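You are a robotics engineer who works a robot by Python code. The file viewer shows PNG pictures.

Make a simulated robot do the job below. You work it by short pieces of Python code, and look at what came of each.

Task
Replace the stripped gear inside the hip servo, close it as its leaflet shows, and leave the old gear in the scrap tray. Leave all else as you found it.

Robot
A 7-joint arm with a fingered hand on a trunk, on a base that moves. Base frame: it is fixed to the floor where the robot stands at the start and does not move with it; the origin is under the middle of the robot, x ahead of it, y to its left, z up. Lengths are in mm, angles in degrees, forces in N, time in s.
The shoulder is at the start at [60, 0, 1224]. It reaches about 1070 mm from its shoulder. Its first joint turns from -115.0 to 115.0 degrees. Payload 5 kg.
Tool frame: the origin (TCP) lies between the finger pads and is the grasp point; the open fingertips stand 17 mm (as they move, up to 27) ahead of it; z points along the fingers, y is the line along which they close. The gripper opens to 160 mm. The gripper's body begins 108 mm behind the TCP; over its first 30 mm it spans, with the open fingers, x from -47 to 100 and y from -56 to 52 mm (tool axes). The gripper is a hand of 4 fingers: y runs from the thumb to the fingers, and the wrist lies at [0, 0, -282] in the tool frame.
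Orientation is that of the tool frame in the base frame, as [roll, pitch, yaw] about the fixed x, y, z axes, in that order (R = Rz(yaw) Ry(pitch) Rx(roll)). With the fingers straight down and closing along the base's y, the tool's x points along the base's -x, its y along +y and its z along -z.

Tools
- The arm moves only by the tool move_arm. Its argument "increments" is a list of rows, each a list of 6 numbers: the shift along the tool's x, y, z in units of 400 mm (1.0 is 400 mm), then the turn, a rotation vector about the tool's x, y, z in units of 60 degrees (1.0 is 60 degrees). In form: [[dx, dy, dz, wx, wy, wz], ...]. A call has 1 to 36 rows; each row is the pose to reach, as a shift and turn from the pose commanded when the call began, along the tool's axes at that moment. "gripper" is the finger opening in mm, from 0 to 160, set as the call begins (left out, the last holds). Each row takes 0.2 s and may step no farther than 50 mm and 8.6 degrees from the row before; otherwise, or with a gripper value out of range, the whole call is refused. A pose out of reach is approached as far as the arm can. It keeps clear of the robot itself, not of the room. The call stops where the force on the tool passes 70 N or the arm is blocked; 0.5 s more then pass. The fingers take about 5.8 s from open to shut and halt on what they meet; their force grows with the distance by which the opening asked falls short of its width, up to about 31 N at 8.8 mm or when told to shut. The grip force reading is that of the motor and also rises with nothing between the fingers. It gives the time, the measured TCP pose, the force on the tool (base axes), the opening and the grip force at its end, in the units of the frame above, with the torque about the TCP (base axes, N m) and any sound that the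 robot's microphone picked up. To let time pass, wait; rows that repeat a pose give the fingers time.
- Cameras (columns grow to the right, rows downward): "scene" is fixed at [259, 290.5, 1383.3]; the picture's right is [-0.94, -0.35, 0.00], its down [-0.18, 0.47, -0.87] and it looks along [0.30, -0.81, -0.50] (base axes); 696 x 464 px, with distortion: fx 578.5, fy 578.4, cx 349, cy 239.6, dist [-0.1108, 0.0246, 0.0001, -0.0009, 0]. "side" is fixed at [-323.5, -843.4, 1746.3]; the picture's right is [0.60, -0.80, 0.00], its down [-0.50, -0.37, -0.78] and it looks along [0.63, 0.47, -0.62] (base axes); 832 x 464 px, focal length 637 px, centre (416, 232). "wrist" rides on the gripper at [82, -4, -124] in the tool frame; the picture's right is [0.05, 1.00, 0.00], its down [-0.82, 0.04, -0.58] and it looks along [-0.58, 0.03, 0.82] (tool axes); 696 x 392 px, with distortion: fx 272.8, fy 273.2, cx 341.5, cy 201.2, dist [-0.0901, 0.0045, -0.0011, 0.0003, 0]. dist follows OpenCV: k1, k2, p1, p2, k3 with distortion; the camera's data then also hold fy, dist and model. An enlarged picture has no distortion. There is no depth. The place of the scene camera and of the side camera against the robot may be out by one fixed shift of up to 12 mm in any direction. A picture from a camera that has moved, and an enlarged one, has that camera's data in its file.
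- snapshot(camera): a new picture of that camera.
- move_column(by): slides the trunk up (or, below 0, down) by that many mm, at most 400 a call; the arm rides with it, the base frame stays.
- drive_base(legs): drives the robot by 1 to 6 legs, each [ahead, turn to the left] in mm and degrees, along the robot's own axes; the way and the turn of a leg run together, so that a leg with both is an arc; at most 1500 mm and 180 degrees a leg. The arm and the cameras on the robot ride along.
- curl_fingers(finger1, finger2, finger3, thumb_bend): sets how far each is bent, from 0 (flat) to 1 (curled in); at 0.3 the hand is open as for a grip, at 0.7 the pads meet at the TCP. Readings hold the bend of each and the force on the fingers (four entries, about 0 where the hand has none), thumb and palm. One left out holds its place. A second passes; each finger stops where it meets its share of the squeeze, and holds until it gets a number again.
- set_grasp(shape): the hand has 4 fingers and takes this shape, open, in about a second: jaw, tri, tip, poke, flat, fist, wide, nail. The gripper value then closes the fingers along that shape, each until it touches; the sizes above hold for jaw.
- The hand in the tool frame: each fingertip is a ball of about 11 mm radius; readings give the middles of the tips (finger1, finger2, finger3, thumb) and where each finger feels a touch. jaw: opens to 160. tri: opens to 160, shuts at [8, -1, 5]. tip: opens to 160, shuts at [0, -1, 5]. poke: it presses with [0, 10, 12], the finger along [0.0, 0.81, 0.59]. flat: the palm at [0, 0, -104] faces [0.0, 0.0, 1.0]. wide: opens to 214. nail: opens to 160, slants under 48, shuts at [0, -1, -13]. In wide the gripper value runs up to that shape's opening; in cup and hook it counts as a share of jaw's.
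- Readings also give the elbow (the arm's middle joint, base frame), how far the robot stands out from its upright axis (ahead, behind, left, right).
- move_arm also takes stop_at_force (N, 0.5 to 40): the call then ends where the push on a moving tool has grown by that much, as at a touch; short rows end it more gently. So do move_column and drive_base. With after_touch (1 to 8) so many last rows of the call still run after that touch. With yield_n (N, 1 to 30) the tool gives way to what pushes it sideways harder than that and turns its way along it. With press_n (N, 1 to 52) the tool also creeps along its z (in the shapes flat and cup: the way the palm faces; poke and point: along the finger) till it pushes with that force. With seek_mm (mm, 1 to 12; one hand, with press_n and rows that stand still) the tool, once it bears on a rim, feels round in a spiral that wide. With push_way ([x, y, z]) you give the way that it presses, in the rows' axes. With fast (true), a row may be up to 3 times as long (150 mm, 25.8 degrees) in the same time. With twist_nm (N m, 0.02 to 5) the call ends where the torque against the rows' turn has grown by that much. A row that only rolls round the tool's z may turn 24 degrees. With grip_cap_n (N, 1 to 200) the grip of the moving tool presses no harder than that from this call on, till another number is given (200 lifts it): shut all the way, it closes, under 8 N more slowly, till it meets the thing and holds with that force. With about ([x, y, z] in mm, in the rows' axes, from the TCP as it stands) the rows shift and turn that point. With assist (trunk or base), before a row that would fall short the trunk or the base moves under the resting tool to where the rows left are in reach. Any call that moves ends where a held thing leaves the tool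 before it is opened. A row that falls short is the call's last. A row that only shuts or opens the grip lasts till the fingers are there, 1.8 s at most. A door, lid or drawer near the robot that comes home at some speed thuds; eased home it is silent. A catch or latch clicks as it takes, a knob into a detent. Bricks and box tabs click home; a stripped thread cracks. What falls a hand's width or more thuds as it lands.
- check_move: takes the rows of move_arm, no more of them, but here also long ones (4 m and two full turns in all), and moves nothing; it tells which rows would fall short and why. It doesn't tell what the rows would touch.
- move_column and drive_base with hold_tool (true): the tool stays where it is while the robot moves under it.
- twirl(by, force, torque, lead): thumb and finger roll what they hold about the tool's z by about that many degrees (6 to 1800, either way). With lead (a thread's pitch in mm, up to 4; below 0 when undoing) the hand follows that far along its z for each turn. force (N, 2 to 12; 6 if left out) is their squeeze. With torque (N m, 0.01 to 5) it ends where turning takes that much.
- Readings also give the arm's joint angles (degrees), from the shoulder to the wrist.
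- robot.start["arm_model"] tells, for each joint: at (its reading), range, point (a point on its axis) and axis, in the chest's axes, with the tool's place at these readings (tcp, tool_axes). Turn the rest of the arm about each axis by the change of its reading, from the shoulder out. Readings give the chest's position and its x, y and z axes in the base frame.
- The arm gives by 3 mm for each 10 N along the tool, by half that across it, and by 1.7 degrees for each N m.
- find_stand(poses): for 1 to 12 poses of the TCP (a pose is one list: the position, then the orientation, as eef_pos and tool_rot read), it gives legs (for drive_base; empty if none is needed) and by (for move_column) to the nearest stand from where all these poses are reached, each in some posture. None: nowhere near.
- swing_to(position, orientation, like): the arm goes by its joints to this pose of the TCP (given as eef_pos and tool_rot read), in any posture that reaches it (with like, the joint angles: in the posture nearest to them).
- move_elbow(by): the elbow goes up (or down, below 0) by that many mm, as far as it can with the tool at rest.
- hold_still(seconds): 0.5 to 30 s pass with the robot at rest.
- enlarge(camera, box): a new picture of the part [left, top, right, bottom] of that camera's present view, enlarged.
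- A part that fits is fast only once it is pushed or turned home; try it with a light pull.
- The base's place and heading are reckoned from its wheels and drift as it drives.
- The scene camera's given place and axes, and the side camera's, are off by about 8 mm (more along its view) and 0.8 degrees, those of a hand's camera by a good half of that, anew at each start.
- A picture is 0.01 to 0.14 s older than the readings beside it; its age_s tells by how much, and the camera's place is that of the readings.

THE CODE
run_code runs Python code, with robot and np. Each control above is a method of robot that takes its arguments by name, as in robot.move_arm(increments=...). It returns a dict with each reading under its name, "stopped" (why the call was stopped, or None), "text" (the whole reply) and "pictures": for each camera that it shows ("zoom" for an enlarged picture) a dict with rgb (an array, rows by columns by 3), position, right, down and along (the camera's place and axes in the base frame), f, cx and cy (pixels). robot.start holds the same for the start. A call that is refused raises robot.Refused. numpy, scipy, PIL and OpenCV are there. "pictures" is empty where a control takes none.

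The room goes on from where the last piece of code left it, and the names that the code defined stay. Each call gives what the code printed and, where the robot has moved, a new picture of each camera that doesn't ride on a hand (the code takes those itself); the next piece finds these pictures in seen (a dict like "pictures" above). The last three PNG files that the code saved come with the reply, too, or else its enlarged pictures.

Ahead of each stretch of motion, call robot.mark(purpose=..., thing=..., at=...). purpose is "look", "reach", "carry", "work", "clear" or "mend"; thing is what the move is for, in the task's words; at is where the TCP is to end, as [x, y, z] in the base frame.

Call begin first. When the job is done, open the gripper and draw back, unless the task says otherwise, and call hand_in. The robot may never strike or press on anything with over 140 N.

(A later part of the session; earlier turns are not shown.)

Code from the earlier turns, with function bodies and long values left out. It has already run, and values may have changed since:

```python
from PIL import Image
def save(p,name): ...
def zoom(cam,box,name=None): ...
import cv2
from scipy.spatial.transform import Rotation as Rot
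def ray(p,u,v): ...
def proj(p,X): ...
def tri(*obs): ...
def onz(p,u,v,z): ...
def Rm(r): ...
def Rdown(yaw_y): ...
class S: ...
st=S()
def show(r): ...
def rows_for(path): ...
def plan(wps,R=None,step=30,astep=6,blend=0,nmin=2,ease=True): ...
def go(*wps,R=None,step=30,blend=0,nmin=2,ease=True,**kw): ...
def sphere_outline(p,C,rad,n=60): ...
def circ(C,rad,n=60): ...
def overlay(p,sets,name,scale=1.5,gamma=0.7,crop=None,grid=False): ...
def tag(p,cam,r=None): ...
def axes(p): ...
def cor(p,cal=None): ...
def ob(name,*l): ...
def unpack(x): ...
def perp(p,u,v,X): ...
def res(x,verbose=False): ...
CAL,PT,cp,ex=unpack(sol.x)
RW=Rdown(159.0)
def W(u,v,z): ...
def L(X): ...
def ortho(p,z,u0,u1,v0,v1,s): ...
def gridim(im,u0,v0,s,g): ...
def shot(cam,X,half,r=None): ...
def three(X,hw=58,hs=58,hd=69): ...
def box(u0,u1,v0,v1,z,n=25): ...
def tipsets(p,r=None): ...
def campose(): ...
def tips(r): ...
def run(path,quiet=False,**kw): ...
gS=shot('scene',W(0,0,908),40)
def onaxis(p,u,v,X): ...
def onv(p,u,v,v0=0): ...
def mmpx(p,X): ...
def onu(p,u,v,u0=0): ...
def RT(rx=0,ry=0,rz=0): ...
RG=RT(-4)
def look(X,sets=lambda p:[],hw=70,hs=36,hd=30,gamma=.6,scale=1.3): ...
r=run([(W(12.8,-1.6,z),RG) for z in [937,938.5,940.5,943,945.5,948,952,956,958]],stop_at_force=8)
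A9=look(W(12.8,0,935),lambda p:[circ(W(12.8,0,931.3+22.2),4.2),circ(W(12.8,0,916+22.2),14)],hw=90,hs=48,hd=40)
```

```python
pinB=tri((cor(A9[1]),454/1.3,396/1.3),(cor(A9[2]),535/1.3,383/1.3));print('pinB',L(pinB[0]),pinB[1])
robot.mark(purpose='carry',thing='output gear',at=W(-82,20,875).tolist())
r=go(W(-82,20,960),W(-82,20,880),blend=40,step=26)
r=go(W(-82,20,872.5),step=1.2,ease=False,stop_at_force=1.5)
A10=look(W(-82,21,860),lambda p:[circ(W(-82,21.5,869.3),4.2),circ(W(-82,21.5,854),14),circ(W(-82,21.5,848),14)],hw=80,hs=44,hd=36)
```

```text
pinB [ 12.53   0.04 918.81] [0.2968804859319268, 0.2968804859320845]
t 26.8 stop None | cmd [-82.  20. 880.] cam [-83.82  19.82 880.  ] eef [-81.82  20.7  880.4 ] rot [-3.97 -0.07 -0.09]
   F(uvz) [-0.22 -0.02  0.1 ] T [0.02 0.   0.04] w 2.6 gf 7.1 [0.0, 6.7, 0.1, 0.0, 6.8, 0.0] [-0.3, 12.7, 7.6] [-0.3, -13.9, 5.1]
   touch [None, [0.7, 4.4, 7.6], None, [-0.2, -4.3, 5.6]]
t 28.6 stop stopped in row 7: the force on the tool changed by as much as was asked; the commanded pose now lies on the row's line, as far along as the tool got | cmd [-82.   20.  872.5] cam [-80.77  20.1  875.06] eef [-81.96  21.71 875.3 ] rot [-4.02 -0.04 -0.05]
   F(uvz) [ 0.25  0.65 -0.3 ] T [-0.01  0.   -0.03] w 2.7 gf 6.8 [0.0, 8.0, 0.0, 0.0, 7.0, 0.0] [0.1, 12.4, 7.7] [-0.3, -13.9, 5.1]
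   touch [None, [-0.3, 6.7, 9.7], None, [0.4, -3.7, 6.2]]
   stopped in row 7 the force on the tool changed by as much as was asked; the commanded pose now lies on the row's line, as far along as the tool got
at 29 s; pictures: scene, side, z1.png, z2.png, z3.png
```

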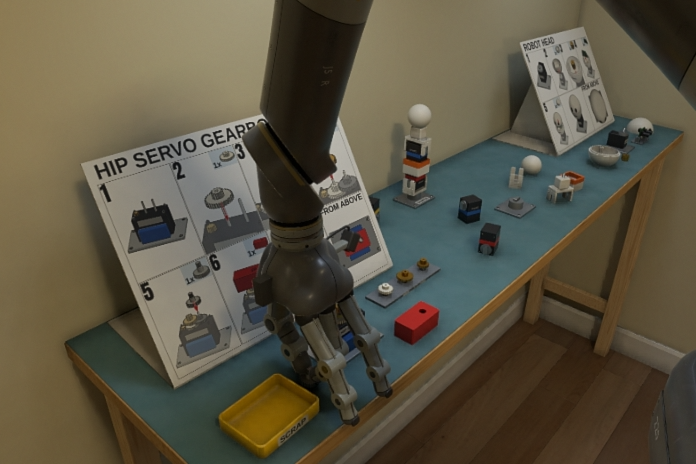

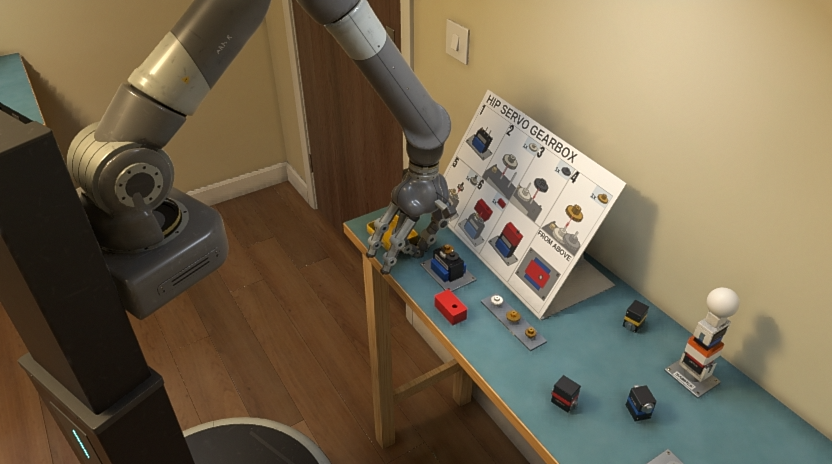

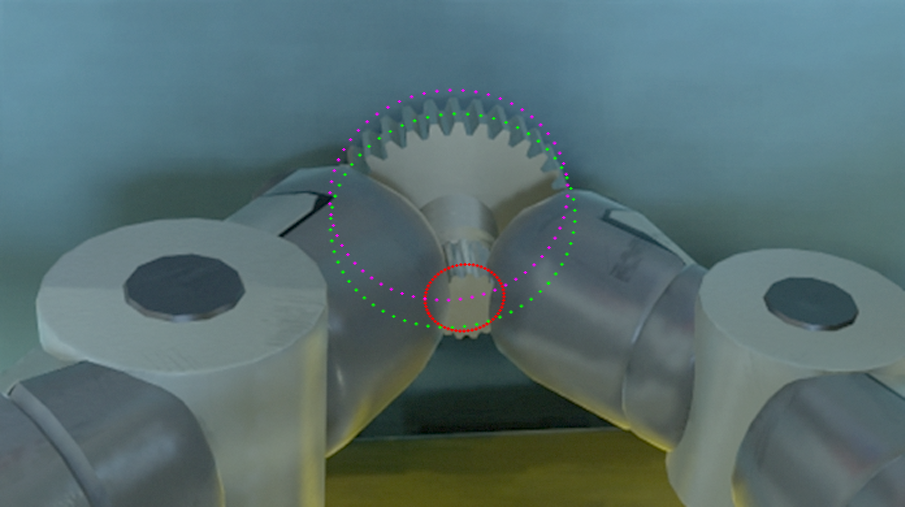

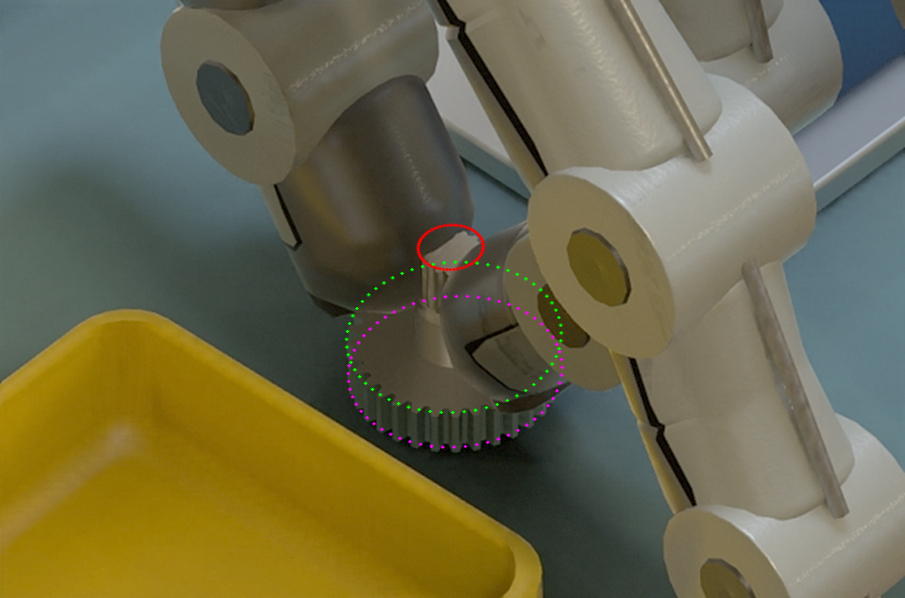

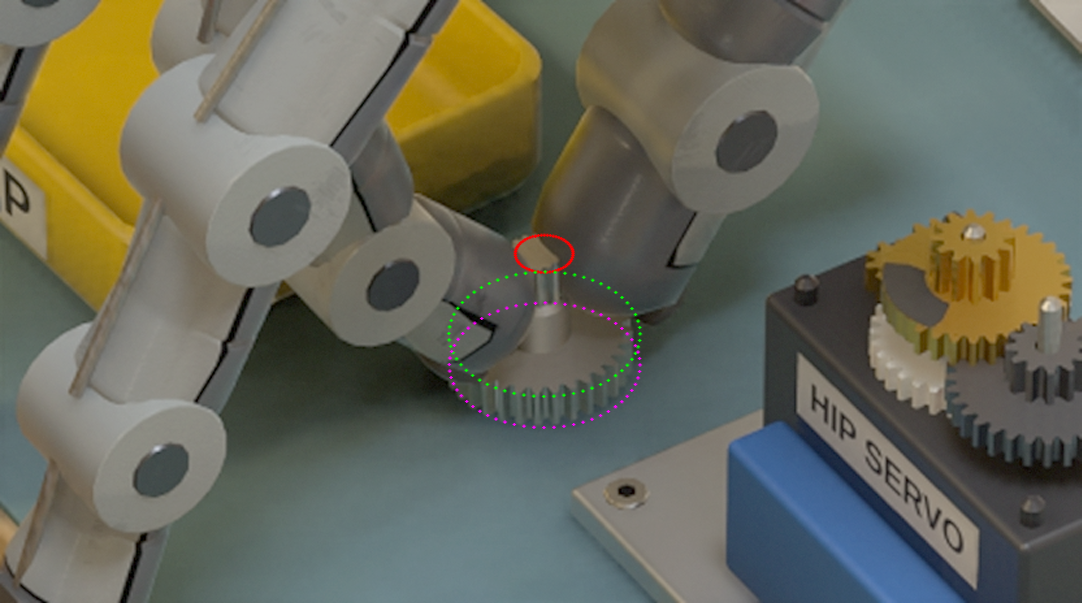

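```python
st.p=W(-82,20,874.8)
robot.mark(purpose='clear',thing='output gear',at=W(-82,20,900).tolist())
r=run([(st.p.copy(),RG)]+plan([W(-82,20,900)],step=14),gripper=16)
robot.mark(purpose='reach',thing='stripped gear',at=W(-5.7,-.6,913).tolist())
r=go(W(-82,20,948),W(-5.7,-.6,948),W(-5.7,-.6,913),blend=24,step=20,gripper=38); r11=r
A11=look(W(-5.7,0,908),lambda p:tipsets(p)+[circ(W(-5.7,0,908.4),14)],hw=90,hs=48,hd=40)
```

```text
t 30.8 stop None | cmd [-82.  20. 900.] cam [-83.16  22.23 899.97] eef [-81.24  21.65 898.6 ] rot [-3.92 -0.06 -0.14]
   F(uvz) [-0.14  0.48 -0.6 ] T [-0.02 -0.02 -0.01] w 14.6 gf 0.0 [0.0, 0.0, 0.1, 0.0, 0.0, 0.0] [0.1, 19.0, 6.9] [0.0, -21.3, 4.8]
t 33.2 stop None | cmd [ -5.7  -0.6 913. ] cam [ -4.     1.82 911.57] eef [ -3.84   2.55 911.3 ] rot [-4.03  0.03 -0.08]
   F(uvz) [ 0.24  0.34 -0.2 ] T [ 0.02 -0.03 -0.03] w 35.1 gf 0.0 [0.0, 0.0, 0.0, 0.0, 0.0, 0.1] [0.4, 28.9, 6.8] [-0.6, -30.4, 4.0]
at 33 s; pictures: scene, side, z1.png, z2.png, z3.png
```

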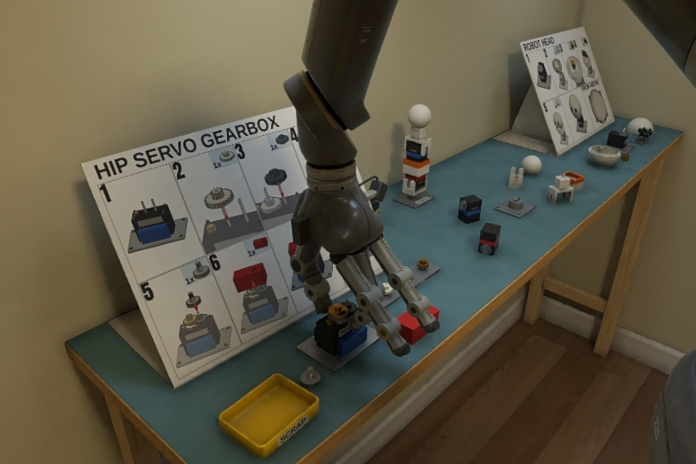

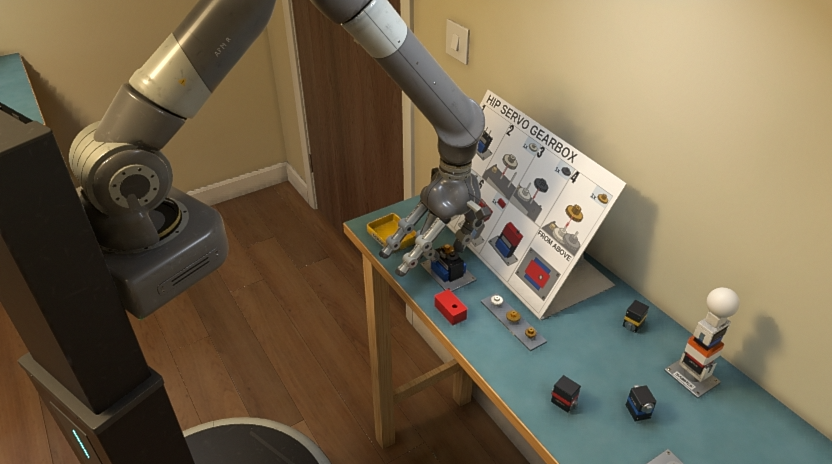

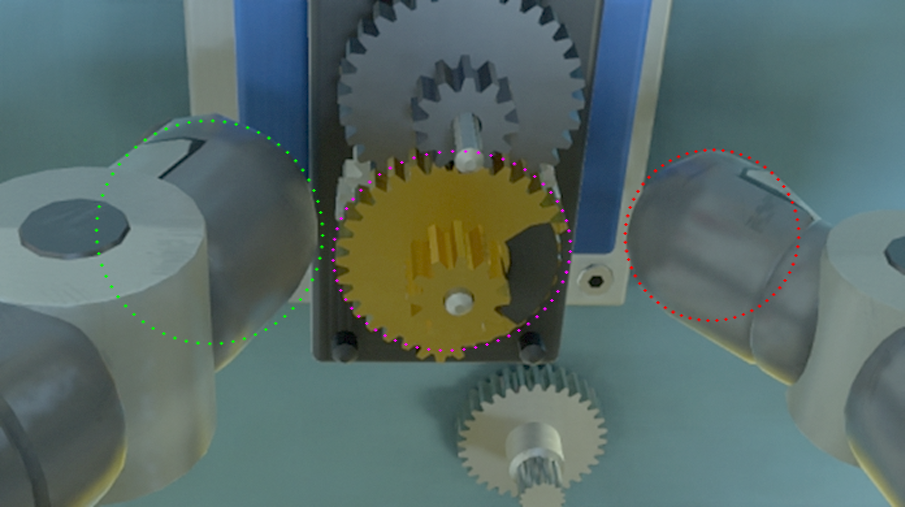

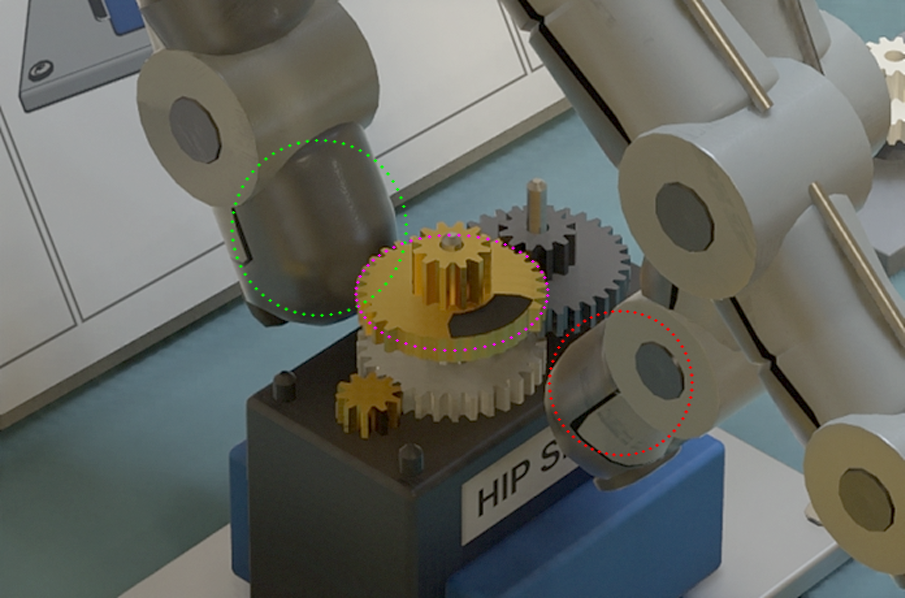

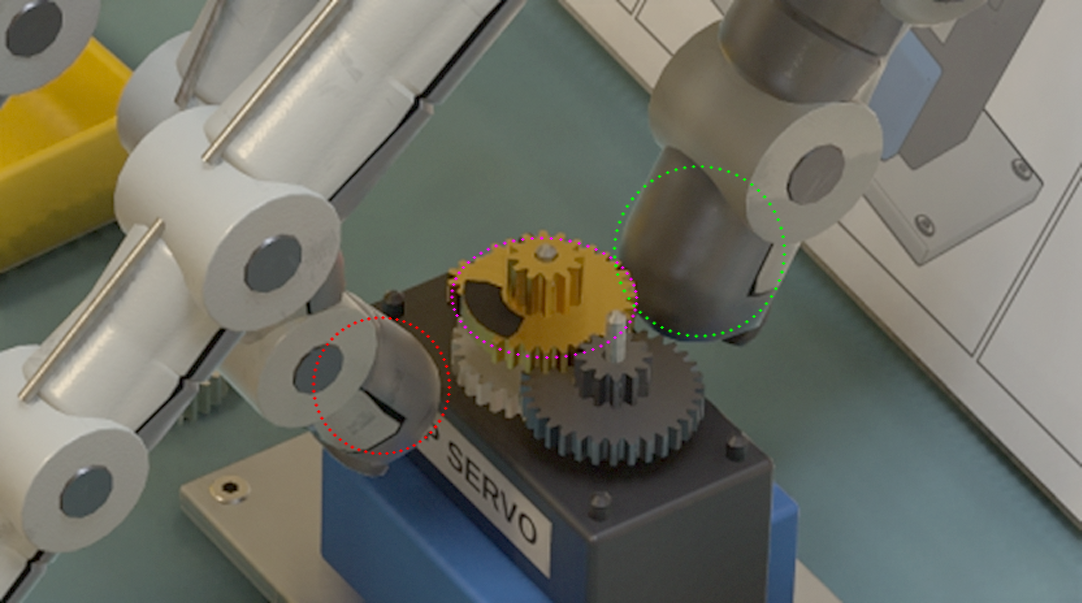

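```python
tgt=W(-6.3,-2.6,914)
r=run([(tgt,RG)]*3,gripper=0,grip_cap_n=7); r12=r
A12=look(W(-5.7,0,908),lambda p:tipsets(p)+[circ(W(-5.7,0,908.4),14)],hw=80,hs=44,hd=36)
```

```text
t 34.3 stop None | cmd [ -6.3  -2.6 914. ] cam [ -5.53  -1.09 912.61] eef [ -5.83  -0.12 911.2 ] rot [-3.99 -0.08 -0.1 ]
   F(uvz) [-0.09  0.89  0.  ] T [ 0.04 -0.01  0.  ] w 21.3 gf 6.9 [0.0, 5.4, 0.0, 0.0, 4.4, 0.0] [-0.4, 20.1, 6.2] [0.0, -24.8, 3.6]
   mean force [-0.21, -0.17, 0.24]
   touch [None, [1.7, 13.1, 6.7], None, [-0.8, -15.4, 6.8]]
at 34 s; pictures: scene, side, z1.png, z2.png, z3.png
```

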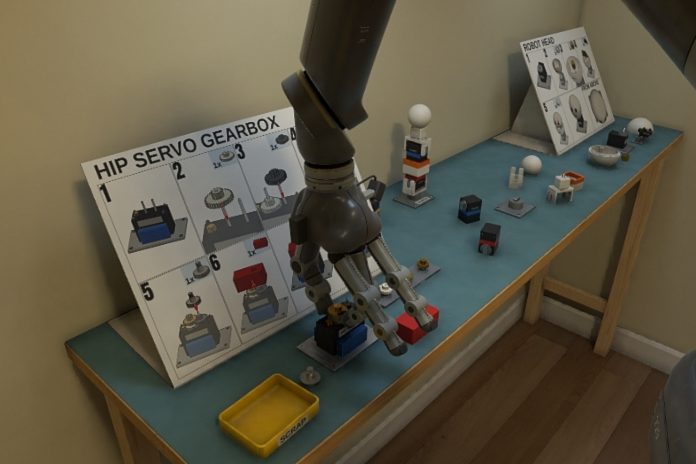

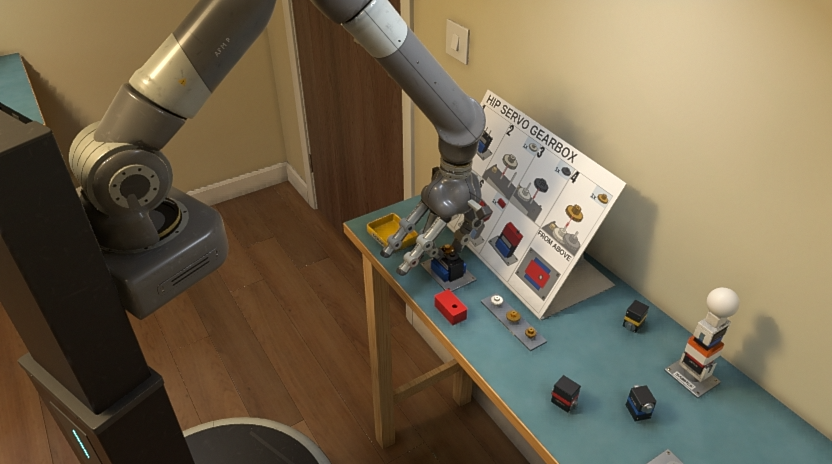

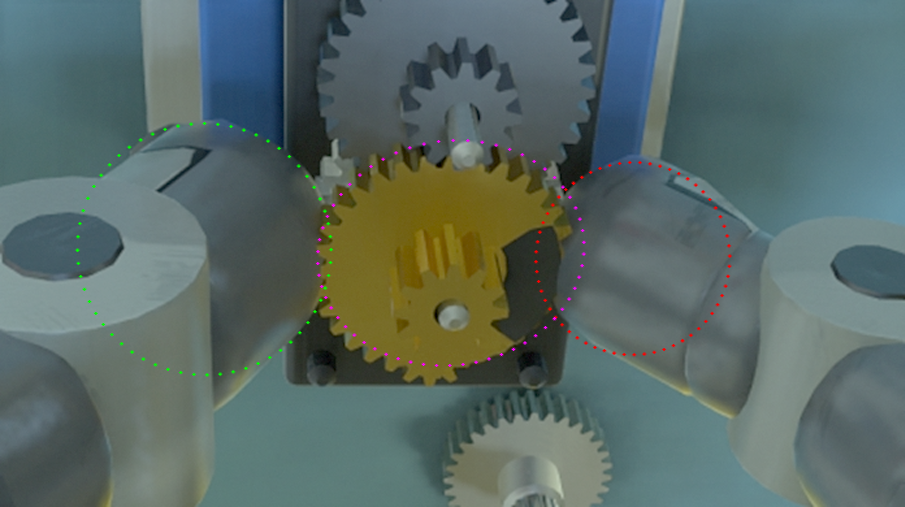

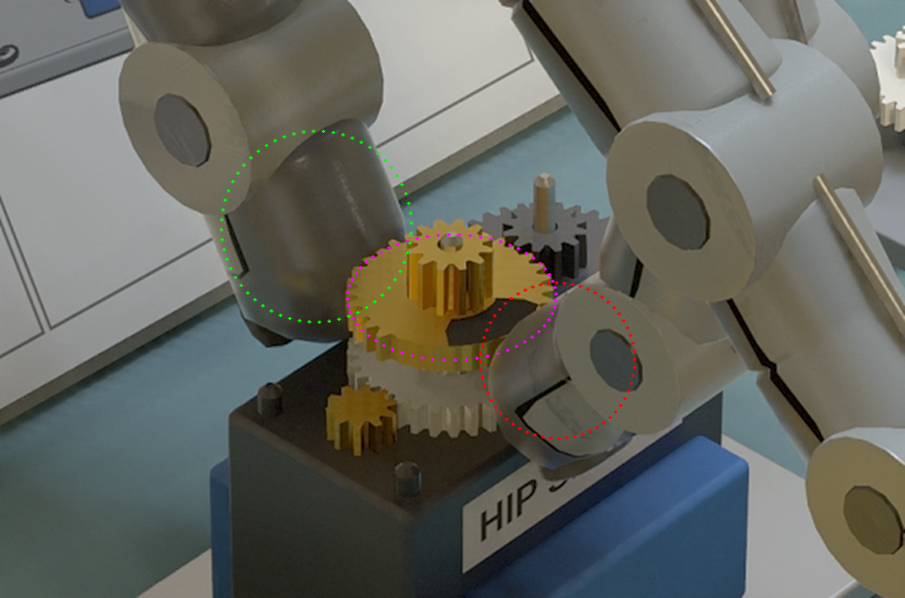

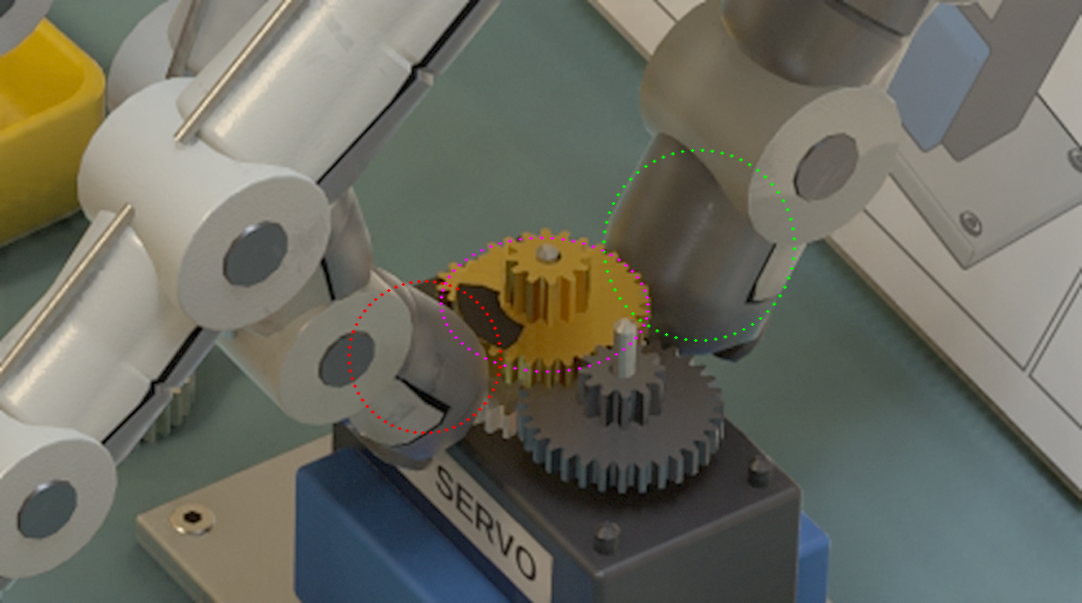

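```python
robot.mark(purpose='work',thing='stripped gear',at=W(-6.3,-2.6,942).tolist())
r=run([(W(-6.3,-2.6,z),RG) for z in [915,916.5,918.5,921,924,927,930,934,938,941,942]],stop_at_force=8); r13=r
A13=look(W(-5.7,0,922),lambda p:[circ(W(-5.7,0,908.4+28),14),circ(W(-5.7,0,916.6+28),1.7)],hw=90,hs=48,hd=40)
```

```text
t 37.1 stop None | cmd [ -6.3  -2.6 942. ] cam [ -6.25  -1.26 942.17] eef [ -6.15  -0.96 940.8 ] rot [-4.04 -0.11 -0.11]
   F(uvz) [-0.17 -1.01  1.  ] T [ 0.02  0.   -0.01] w 22.1 gf 2.8 [0.0, 3.4, 0.1, 0.0, 3.2, 0.0] [-0.4, 20.1, 6.2] [0.0, -24.8, 3.6]
   touch [None, [0.9, 11.1, 6.5], None, [1.4, -14.0, 3.3]]
at 37 s; pictures: scene, side, z1.png, z2.png, z3.png
```

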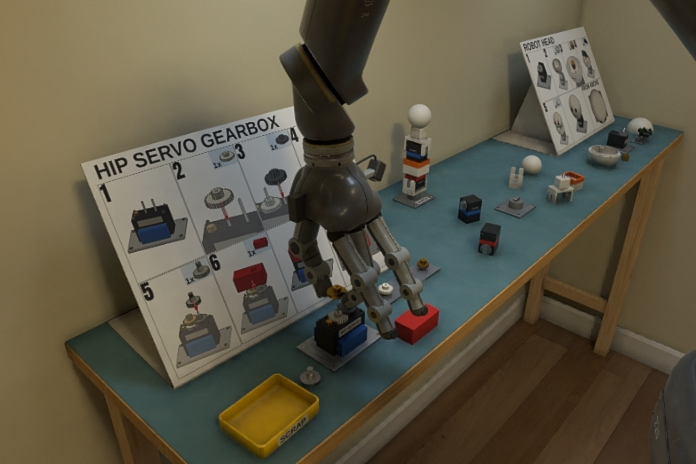

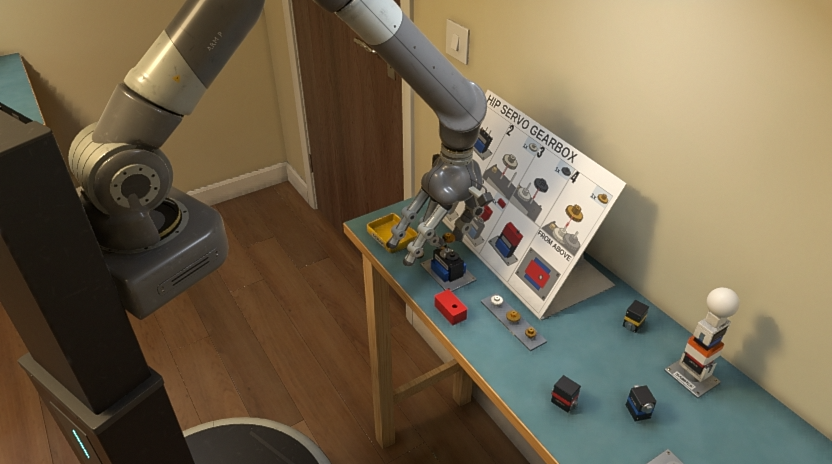

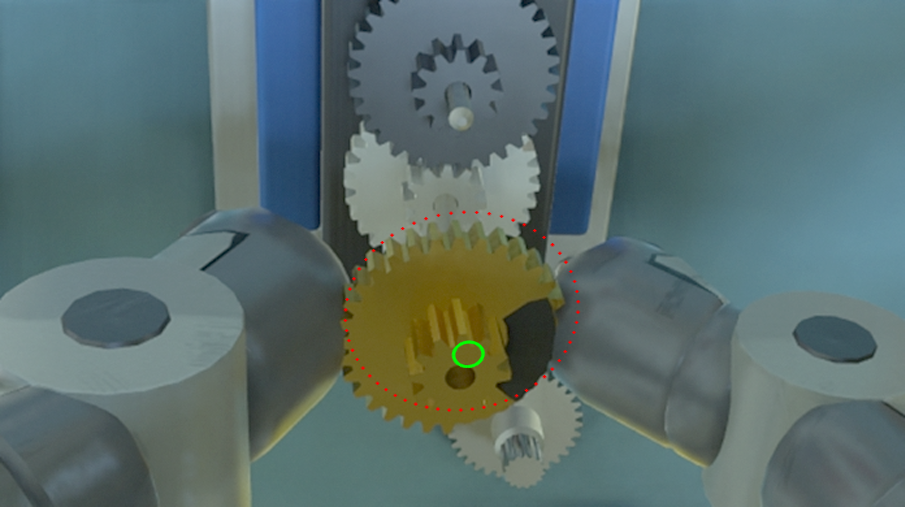

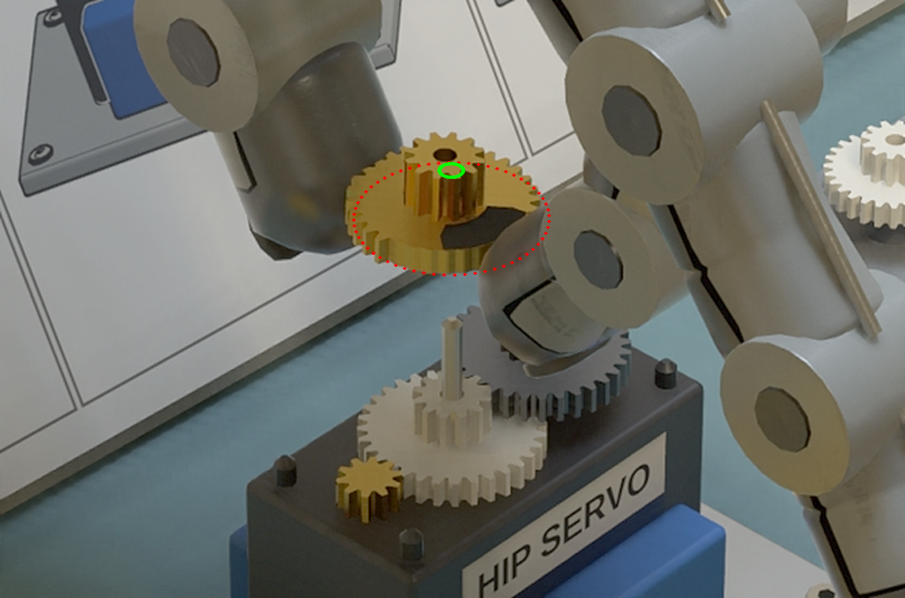

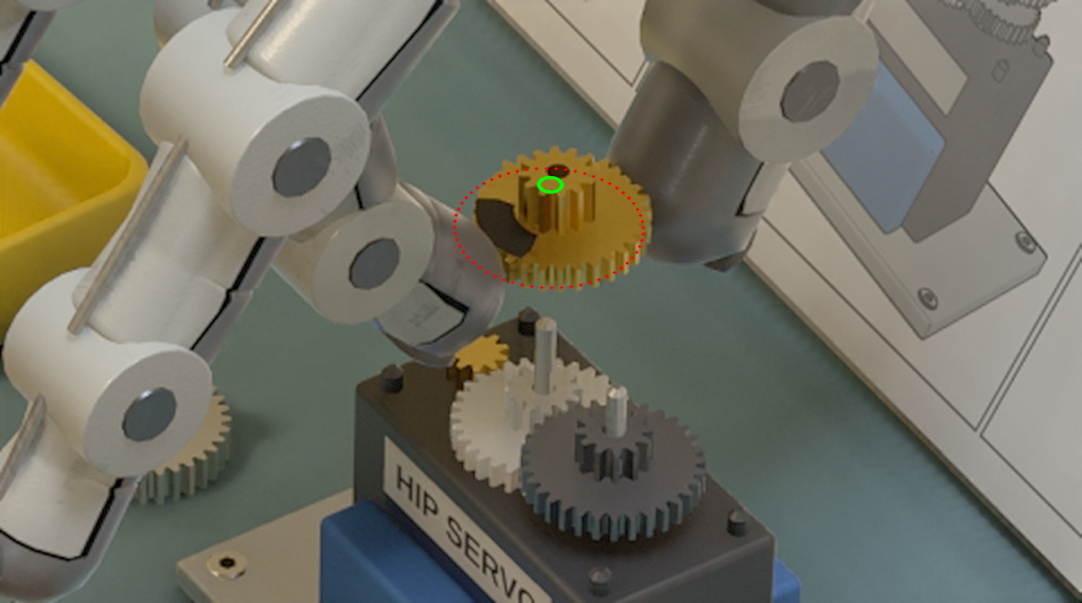

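```python
pinA=tri((cor(A13[1]),452/1.3,318/1.3),(cor(A13[2]),546/1.3,319/1.3));print('pinA',L(pinA[0]),pinA[1])
tS=shot('scene',W(-150,35,860),75);tD=shot('side',W(-160,35,860),45)
for p,n in ((tS,'z1.png'),(tD,'z2.png')): overlay(cor(p),[box(-212,-115,0,74,872)],n,scale=1.3)
gS2=shot('scene',W(-5.7,0,908),40)
```

```text
pinA [ -5.6   -0.03 918.65] [0.050287387170456735, 0.0502873871704737]
at 37 s; pictures: z1.png, z2.png
```

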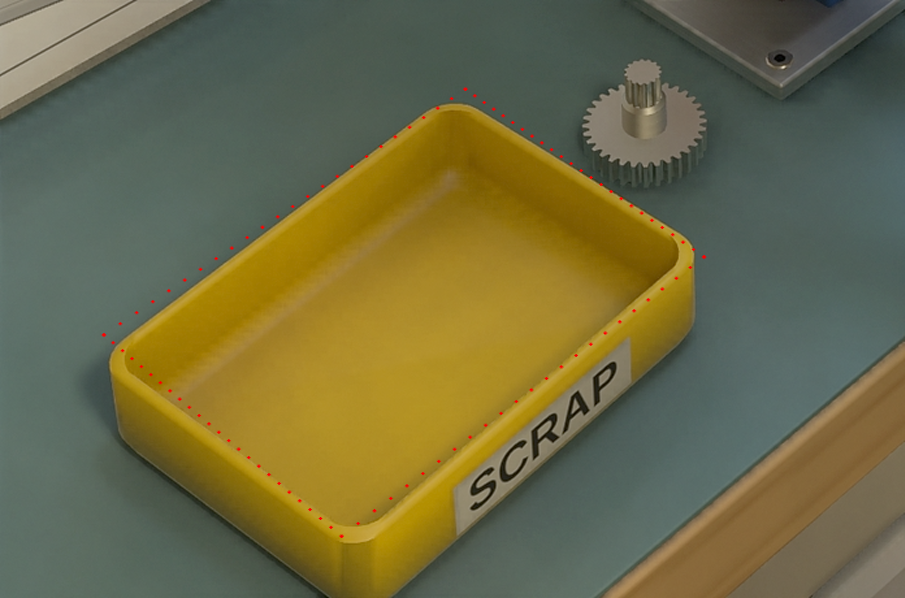

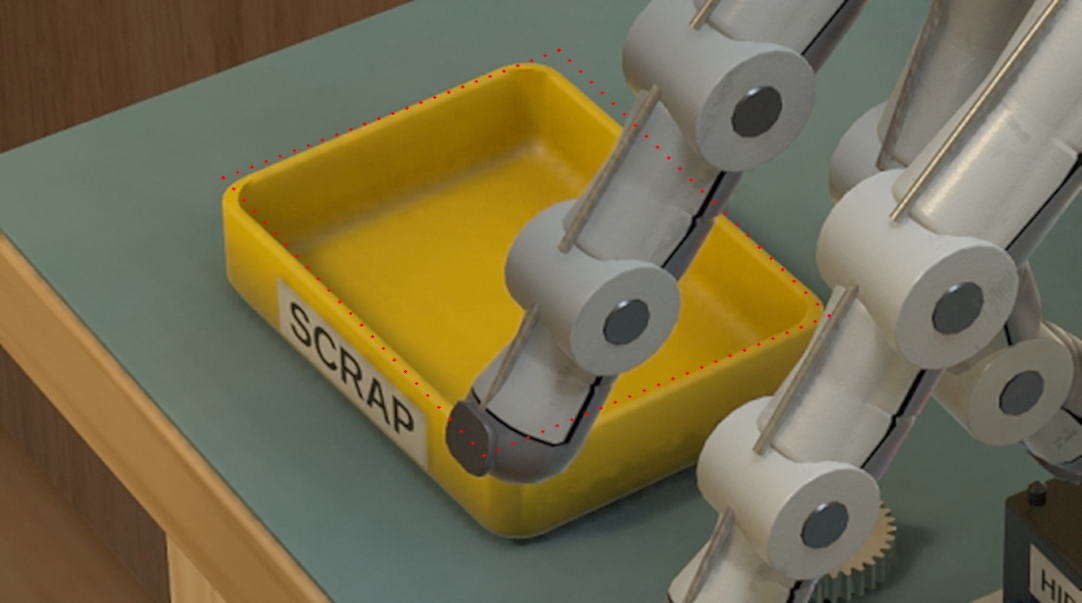

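```python
robot.mark(purpose='carry',thing='stripped gear',at=W(-163,39.5,891).tolist())
r=go(W(-163,39.5,944),W(-163,39.5,891),blend=40,step=30)
robot.mark(purpose='clear',thing='stripped gear',at=W(-163,39.5,891).tolist())
r=run([(st.p.copy(),RG)],gripper=33)
A14=look(W(-163,39,865),hw=110,hs=70,hd=50)
```

```text
t 39.6 stop None | cmd [-163.    39.5  891. ] cam [-162.5    41.43  889.5 ] eef [-162.95   43.16  890.  ] rot [-4.06  0.01 -0.11]
   F(uvz) [-0.68 -0.38 -0.3 ] T [0.02 0.02 0.  ] w 21.9 gf 3.2 [0.0, 3.5, 0.0, 0.0, 3.5, 0.0] [-0.4, 20.1, 6.2] [0.0, -24.8, 3.6]
   touch [None, [1.5, 11.9, 6.1], None, [0.9, -13.6, 3.7]]
t 40.9 stop None | cmd [-163.    39.5  891. ] cam [-162.25   41.29  889.81] eef [-162.71   42.96  890.3 ] rot [-4.04 -0.   -0.12]
   F(uvz) [-0.5  -0.45 -0.4 ] T [-0.02  0.01  0.  ] w 32.1 gf 0.1 [0.1, 0.0, 0.0, 0.0, 0.0, 0.0] [0.1, 26.7, 6.5] [0.2, -29.8, 3.5]
   mean force [-0.31, -0.09, 0.01]
at 41 s; pictures: scene, side, z1.png, z2.png, z3.png
```

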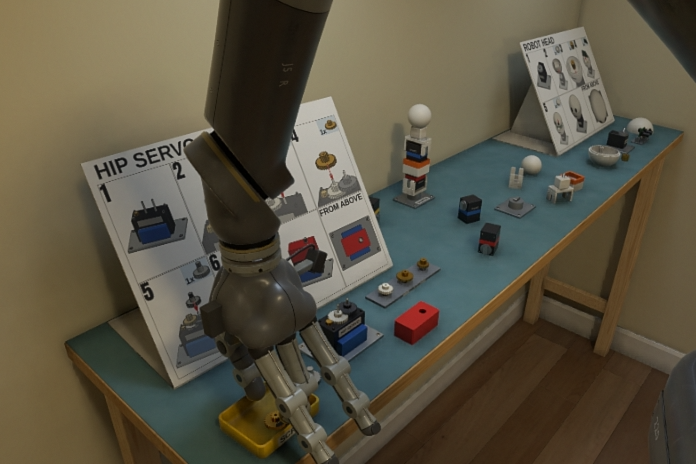

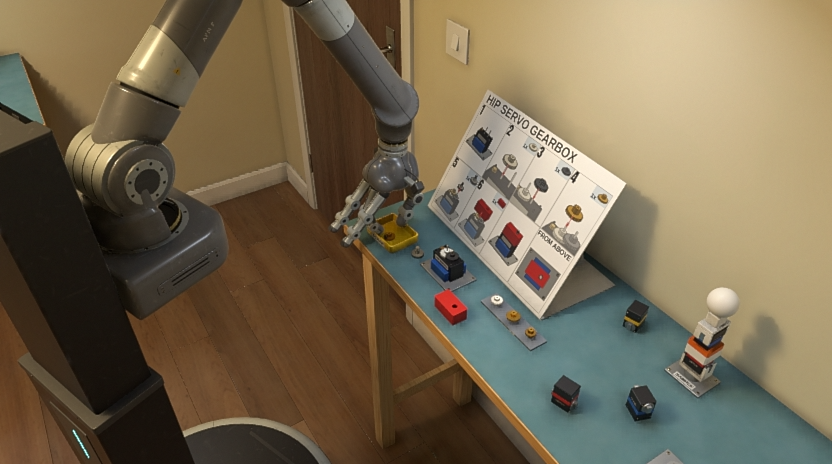

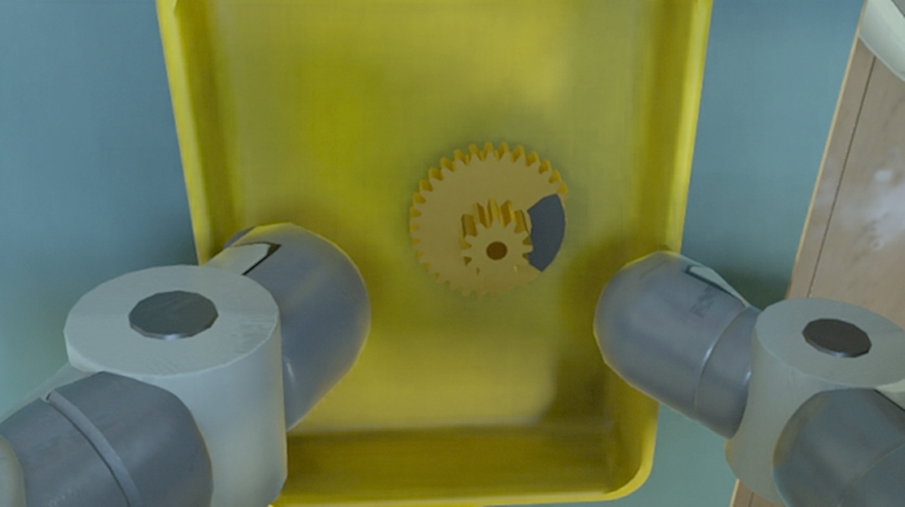

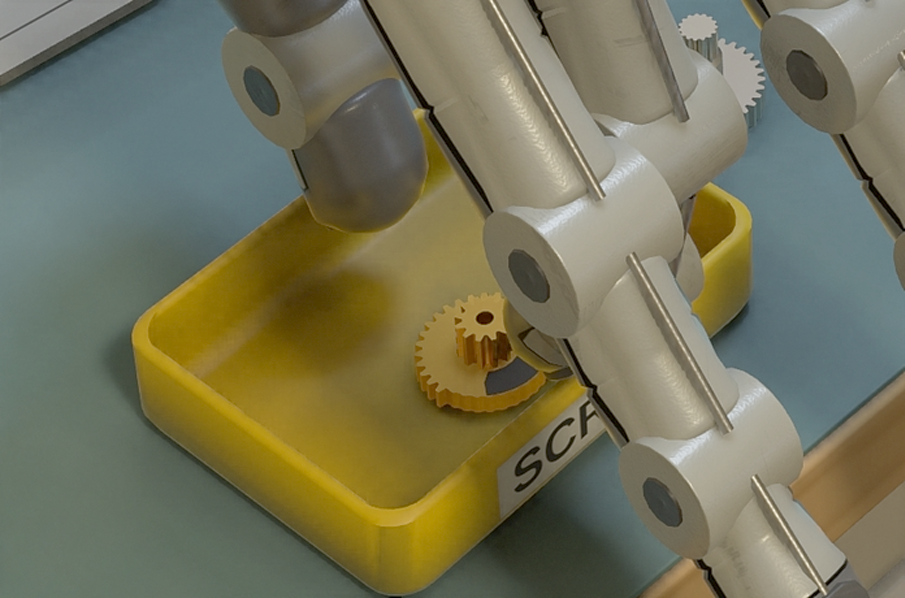

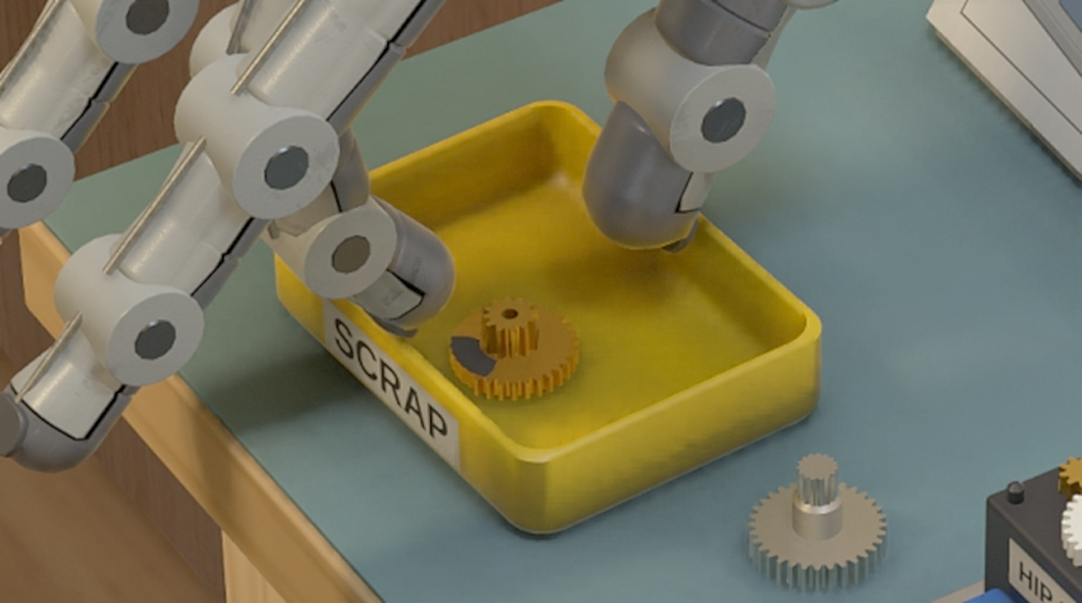

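```python
def topview(p,c,half=18,s=12):
    return ortho(p,c[2],c[0]-half,c[0]+half,c[1]-half,c[1]+half,s)[:2*half*s,:2*half*s]
def gearline(c,N,ph,ro,ri,R=np.eye(3)):
    pts=[]
    for i in range(N):
        a=np.radians(ph+360*i/N)
        pts.append([ro*np.cos(a),ro*np.sin(a),0])
    q=np.array(pts)@R.T+np.array(c)
    return np.array([W(*x) for x in q])
s2=shot('scene',PT['g2'],40);d2=shot('side',PT['g2'],36);s3=shot('scene',W(3,0,908),40);d3=shot('side',W(3,0,908),36)
def mont(ims,name,ncol=3,gamma=.6):
    rows=[np.hstack(ims[i:i+ncol]) for i in range(0,len(ims),ncol)]
    im=np.vstack(rows);Image.fromarray((255*(im/255.)**gamma).astype(np.uint8)).save(name)
mont([topview(s2,(180.75,-25.7,863.9)),topview(d2,(180.75,-25.7,863.9)),topview(gS,(-5.65,0,908.35)),
      topview(s2,(180.75,-25.7,871.8),9,24),topview(d3,(12.7,0,909.6),9,24),topview(s3,(12.7,0,909.6),9,24)],'z1.png')
lS=shot('scene',W(150,-100,890),60);lD=shot('side',W(150,-100,890),70)
overlay(cor(lS),[],'z2.png',scale=1);overlay(cor(lD),[],'z3.png',scale=1)
```

```text
at 41 s; pictures: z1.png, z2.png, z3.png
```

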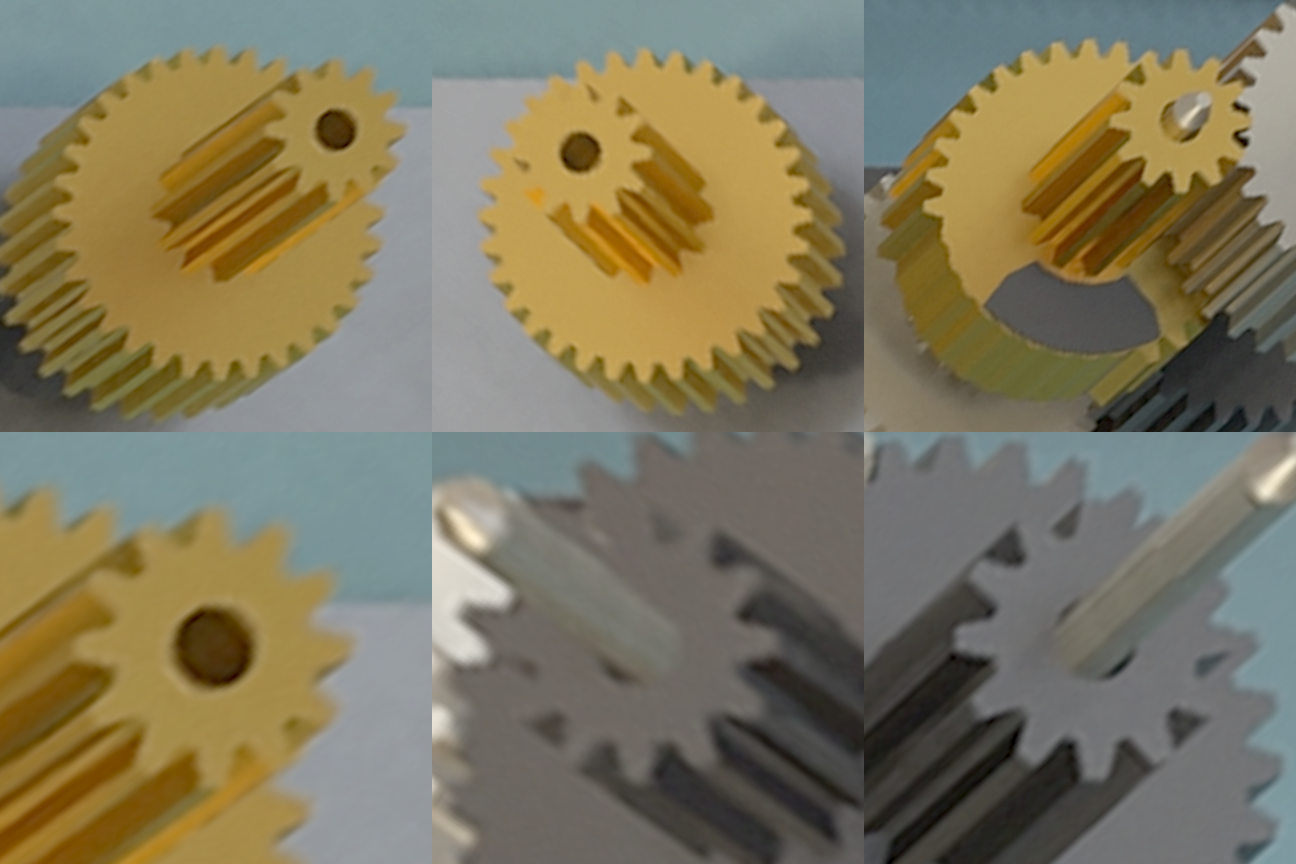

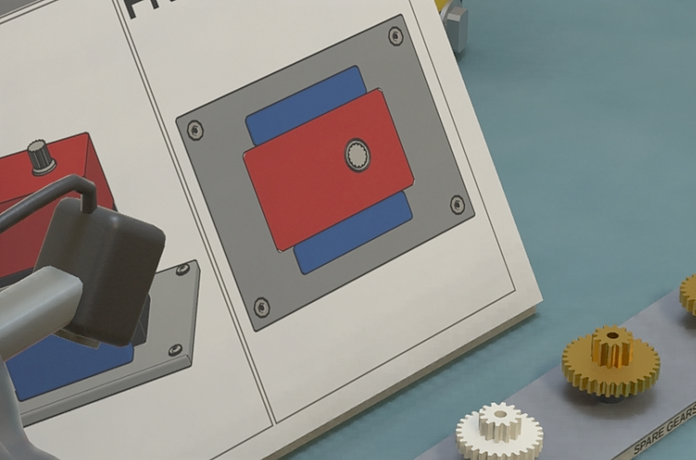

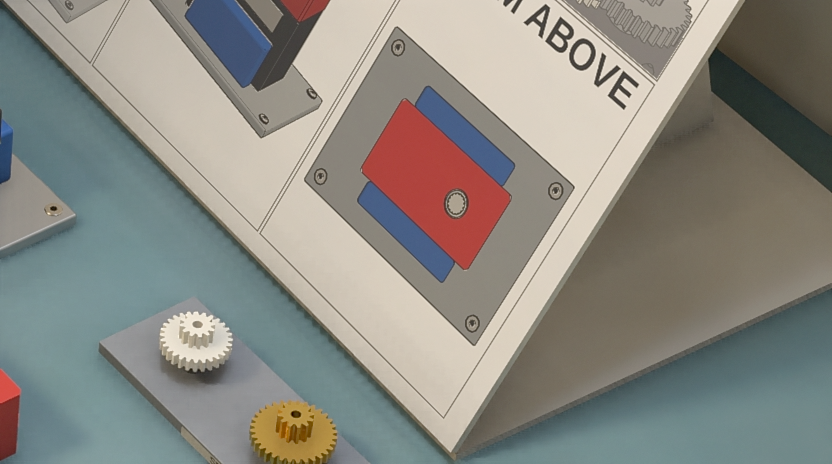

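```python
LP=np.array([L(tri((cor(lS),*a),(cor(lD),*b))[0]) for a,b in [((195,130),(398,47)),((396,36),(556,190)),((457,204),(473,323)),((262,307),(320,176)),((515,290),(445,417))]])
print(LP)
co=np.linalg.lstsq(np.c_[np.ones(len(LP)),LP[:,0],LP[:,2]-848],LP[:,1],rcond=None)[0];print('v=',co)
hD=shot('side',st.p+np.array([0,0,70]),80)
im=overlay(cor(hD),[],'z1.png',scale=1.3,grid=50)
def toothph(p,c,r0,r1,a0,a1,Ns):
    a=np.radians(np.arange(a0,a1,.25));rr=np.linspace(r0,r1,5)
    X=np.array([[W(c[0]+q*np.cos(t),c[1]+q*np.sin(t),c[2]) for t in a] for q in rr])
    m=proj(cor(p),X.reshape(-1,3)).reshape(5,-1,2).astype(np.float32)
    s=cv2.remap(p['rgb'].astype(np.float32),m[...,0],m[...,1],cv2.INTER_LINEAR)[...,0].mean(0);s=(s-s.mean())*np.hanning(len(s))
    F=np.array([np.sum(s*np.exp(1j*N*a)) for N in Ns]);i=np.argmax(abs(F));return Ns[i],np.degrees(np.angle(F[i]))/Ns[i],abs(F)
print(toothph(s2,(180.75,-25.7,863.9),12.6,13.2,0,280,list(range(29,37))))
print(toothph(gS,(-5.65,0,908.35),12.6,13.2,180,290,list(range(29,37))))
```

```text
[[ 109.69 -120.2   931.14]
 [ 190.4  -116.54  930.89]
 [ 189.11  -90.42  884.98]
 [ 108.31  -93.65  885.4 ]
 [ 198.07  -74.69  858.06]]
v= [-76.64   0.04  -0.57]
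(31, np.float64(-4.436020293949978), array([1592.53, 5069.42, 7857.13, 5901.28, 1082.68, 2143.33, 1648.51,
        837.66]))
(32, np.float64(4.945347038027412), array([2450.97, 2882.4 , 3184.93, 3299.04, 3196.75, 2893.43, 2446.64,
       1940.56]))
at 41 s; pictures: z1.png
```

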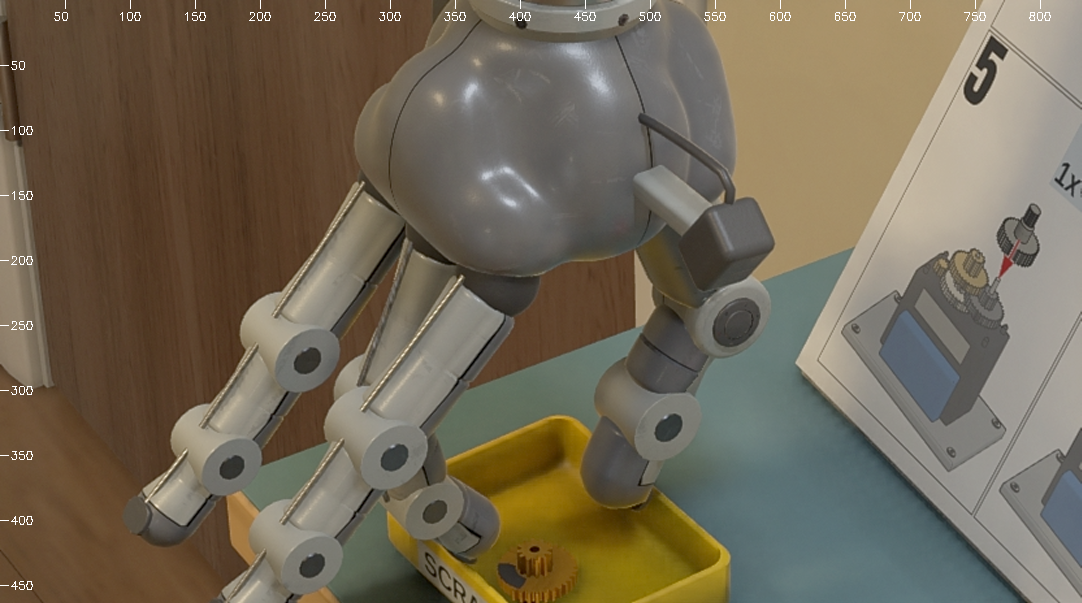

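```python
c0=L(st.r['cp'])
kn={'prox':(onu(hD,735/1.3,325/1.3,c0[0]+15),16.5),'dist':(onu(hD,668/1.3,426/1.3,c0[0]+12.7),13.5),'ball':(L(tips(st.r)[3]),14.5)}
print((771-701)/1.3*mmpx(hD,st.p)/2,(356-278)/1.3*mmpx(hD,st.p)/2)
for tilt in (-4,-1,2):
    for k_,(X,rad) in kn.items():
        t=RG.T@(W(*X)-st.r['cp']);Y=L(W(180.75,-25.5,869.5)+RT(tilt)@t)
        print(tilt,k_,t,Y,round((Y[1]-(co[0]+co[1]*(Y[0])+co[2]*(Y[2]-848)))/np.hypot(1,co[2])-rad,1))
print(robot.check_move(increments=rows_for([(W(180.75,-27,870),RT(-1))]))['text'])
```

```text
11.333300931758414 12.628535323959376
-4 prox [ 15.   -59.69 -51.69] [195.75 -88.65 916.9 ] 0.7
-4 dist [ 12.7  -37.64 -17.98] [193.45 -64.3  884.82] 8.9
-4 ball [  0.14 -29.8    3.52] [180.89 -54.98 863.91] 6.0
-1 prox [ 15.   -59.69 -51.69] [195.75 -86.08 920.14] 4.5
-1 dist [ 12.7  -37.64 -17.98] [193.45 -63.44 886.83] 10.6
-1 ball [  0.14 -29.8    3.52] [180.89 -55.23 865.46] 6.6
2 prox [ 15.   -59.69 -51.69] [195.75 -83.35 923.24] 8.4
2 dist [ 12.7  -37.64 -17.98] [193.45 -62.49 888.79] 12.5
2 ball [  0.14 -29.8    3.52] [180.89 -55.4  867.02] 7.2
every row is in reach
fingertips at the last pose, as now bent (base frame): [[340.0, -460.0, 883.0], [438.0, -466.0, 863.0], [362.0, -405.0, 881.0], [490.0, -486.0, 865.0]]
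at 41 s; pictures: scene, side
```

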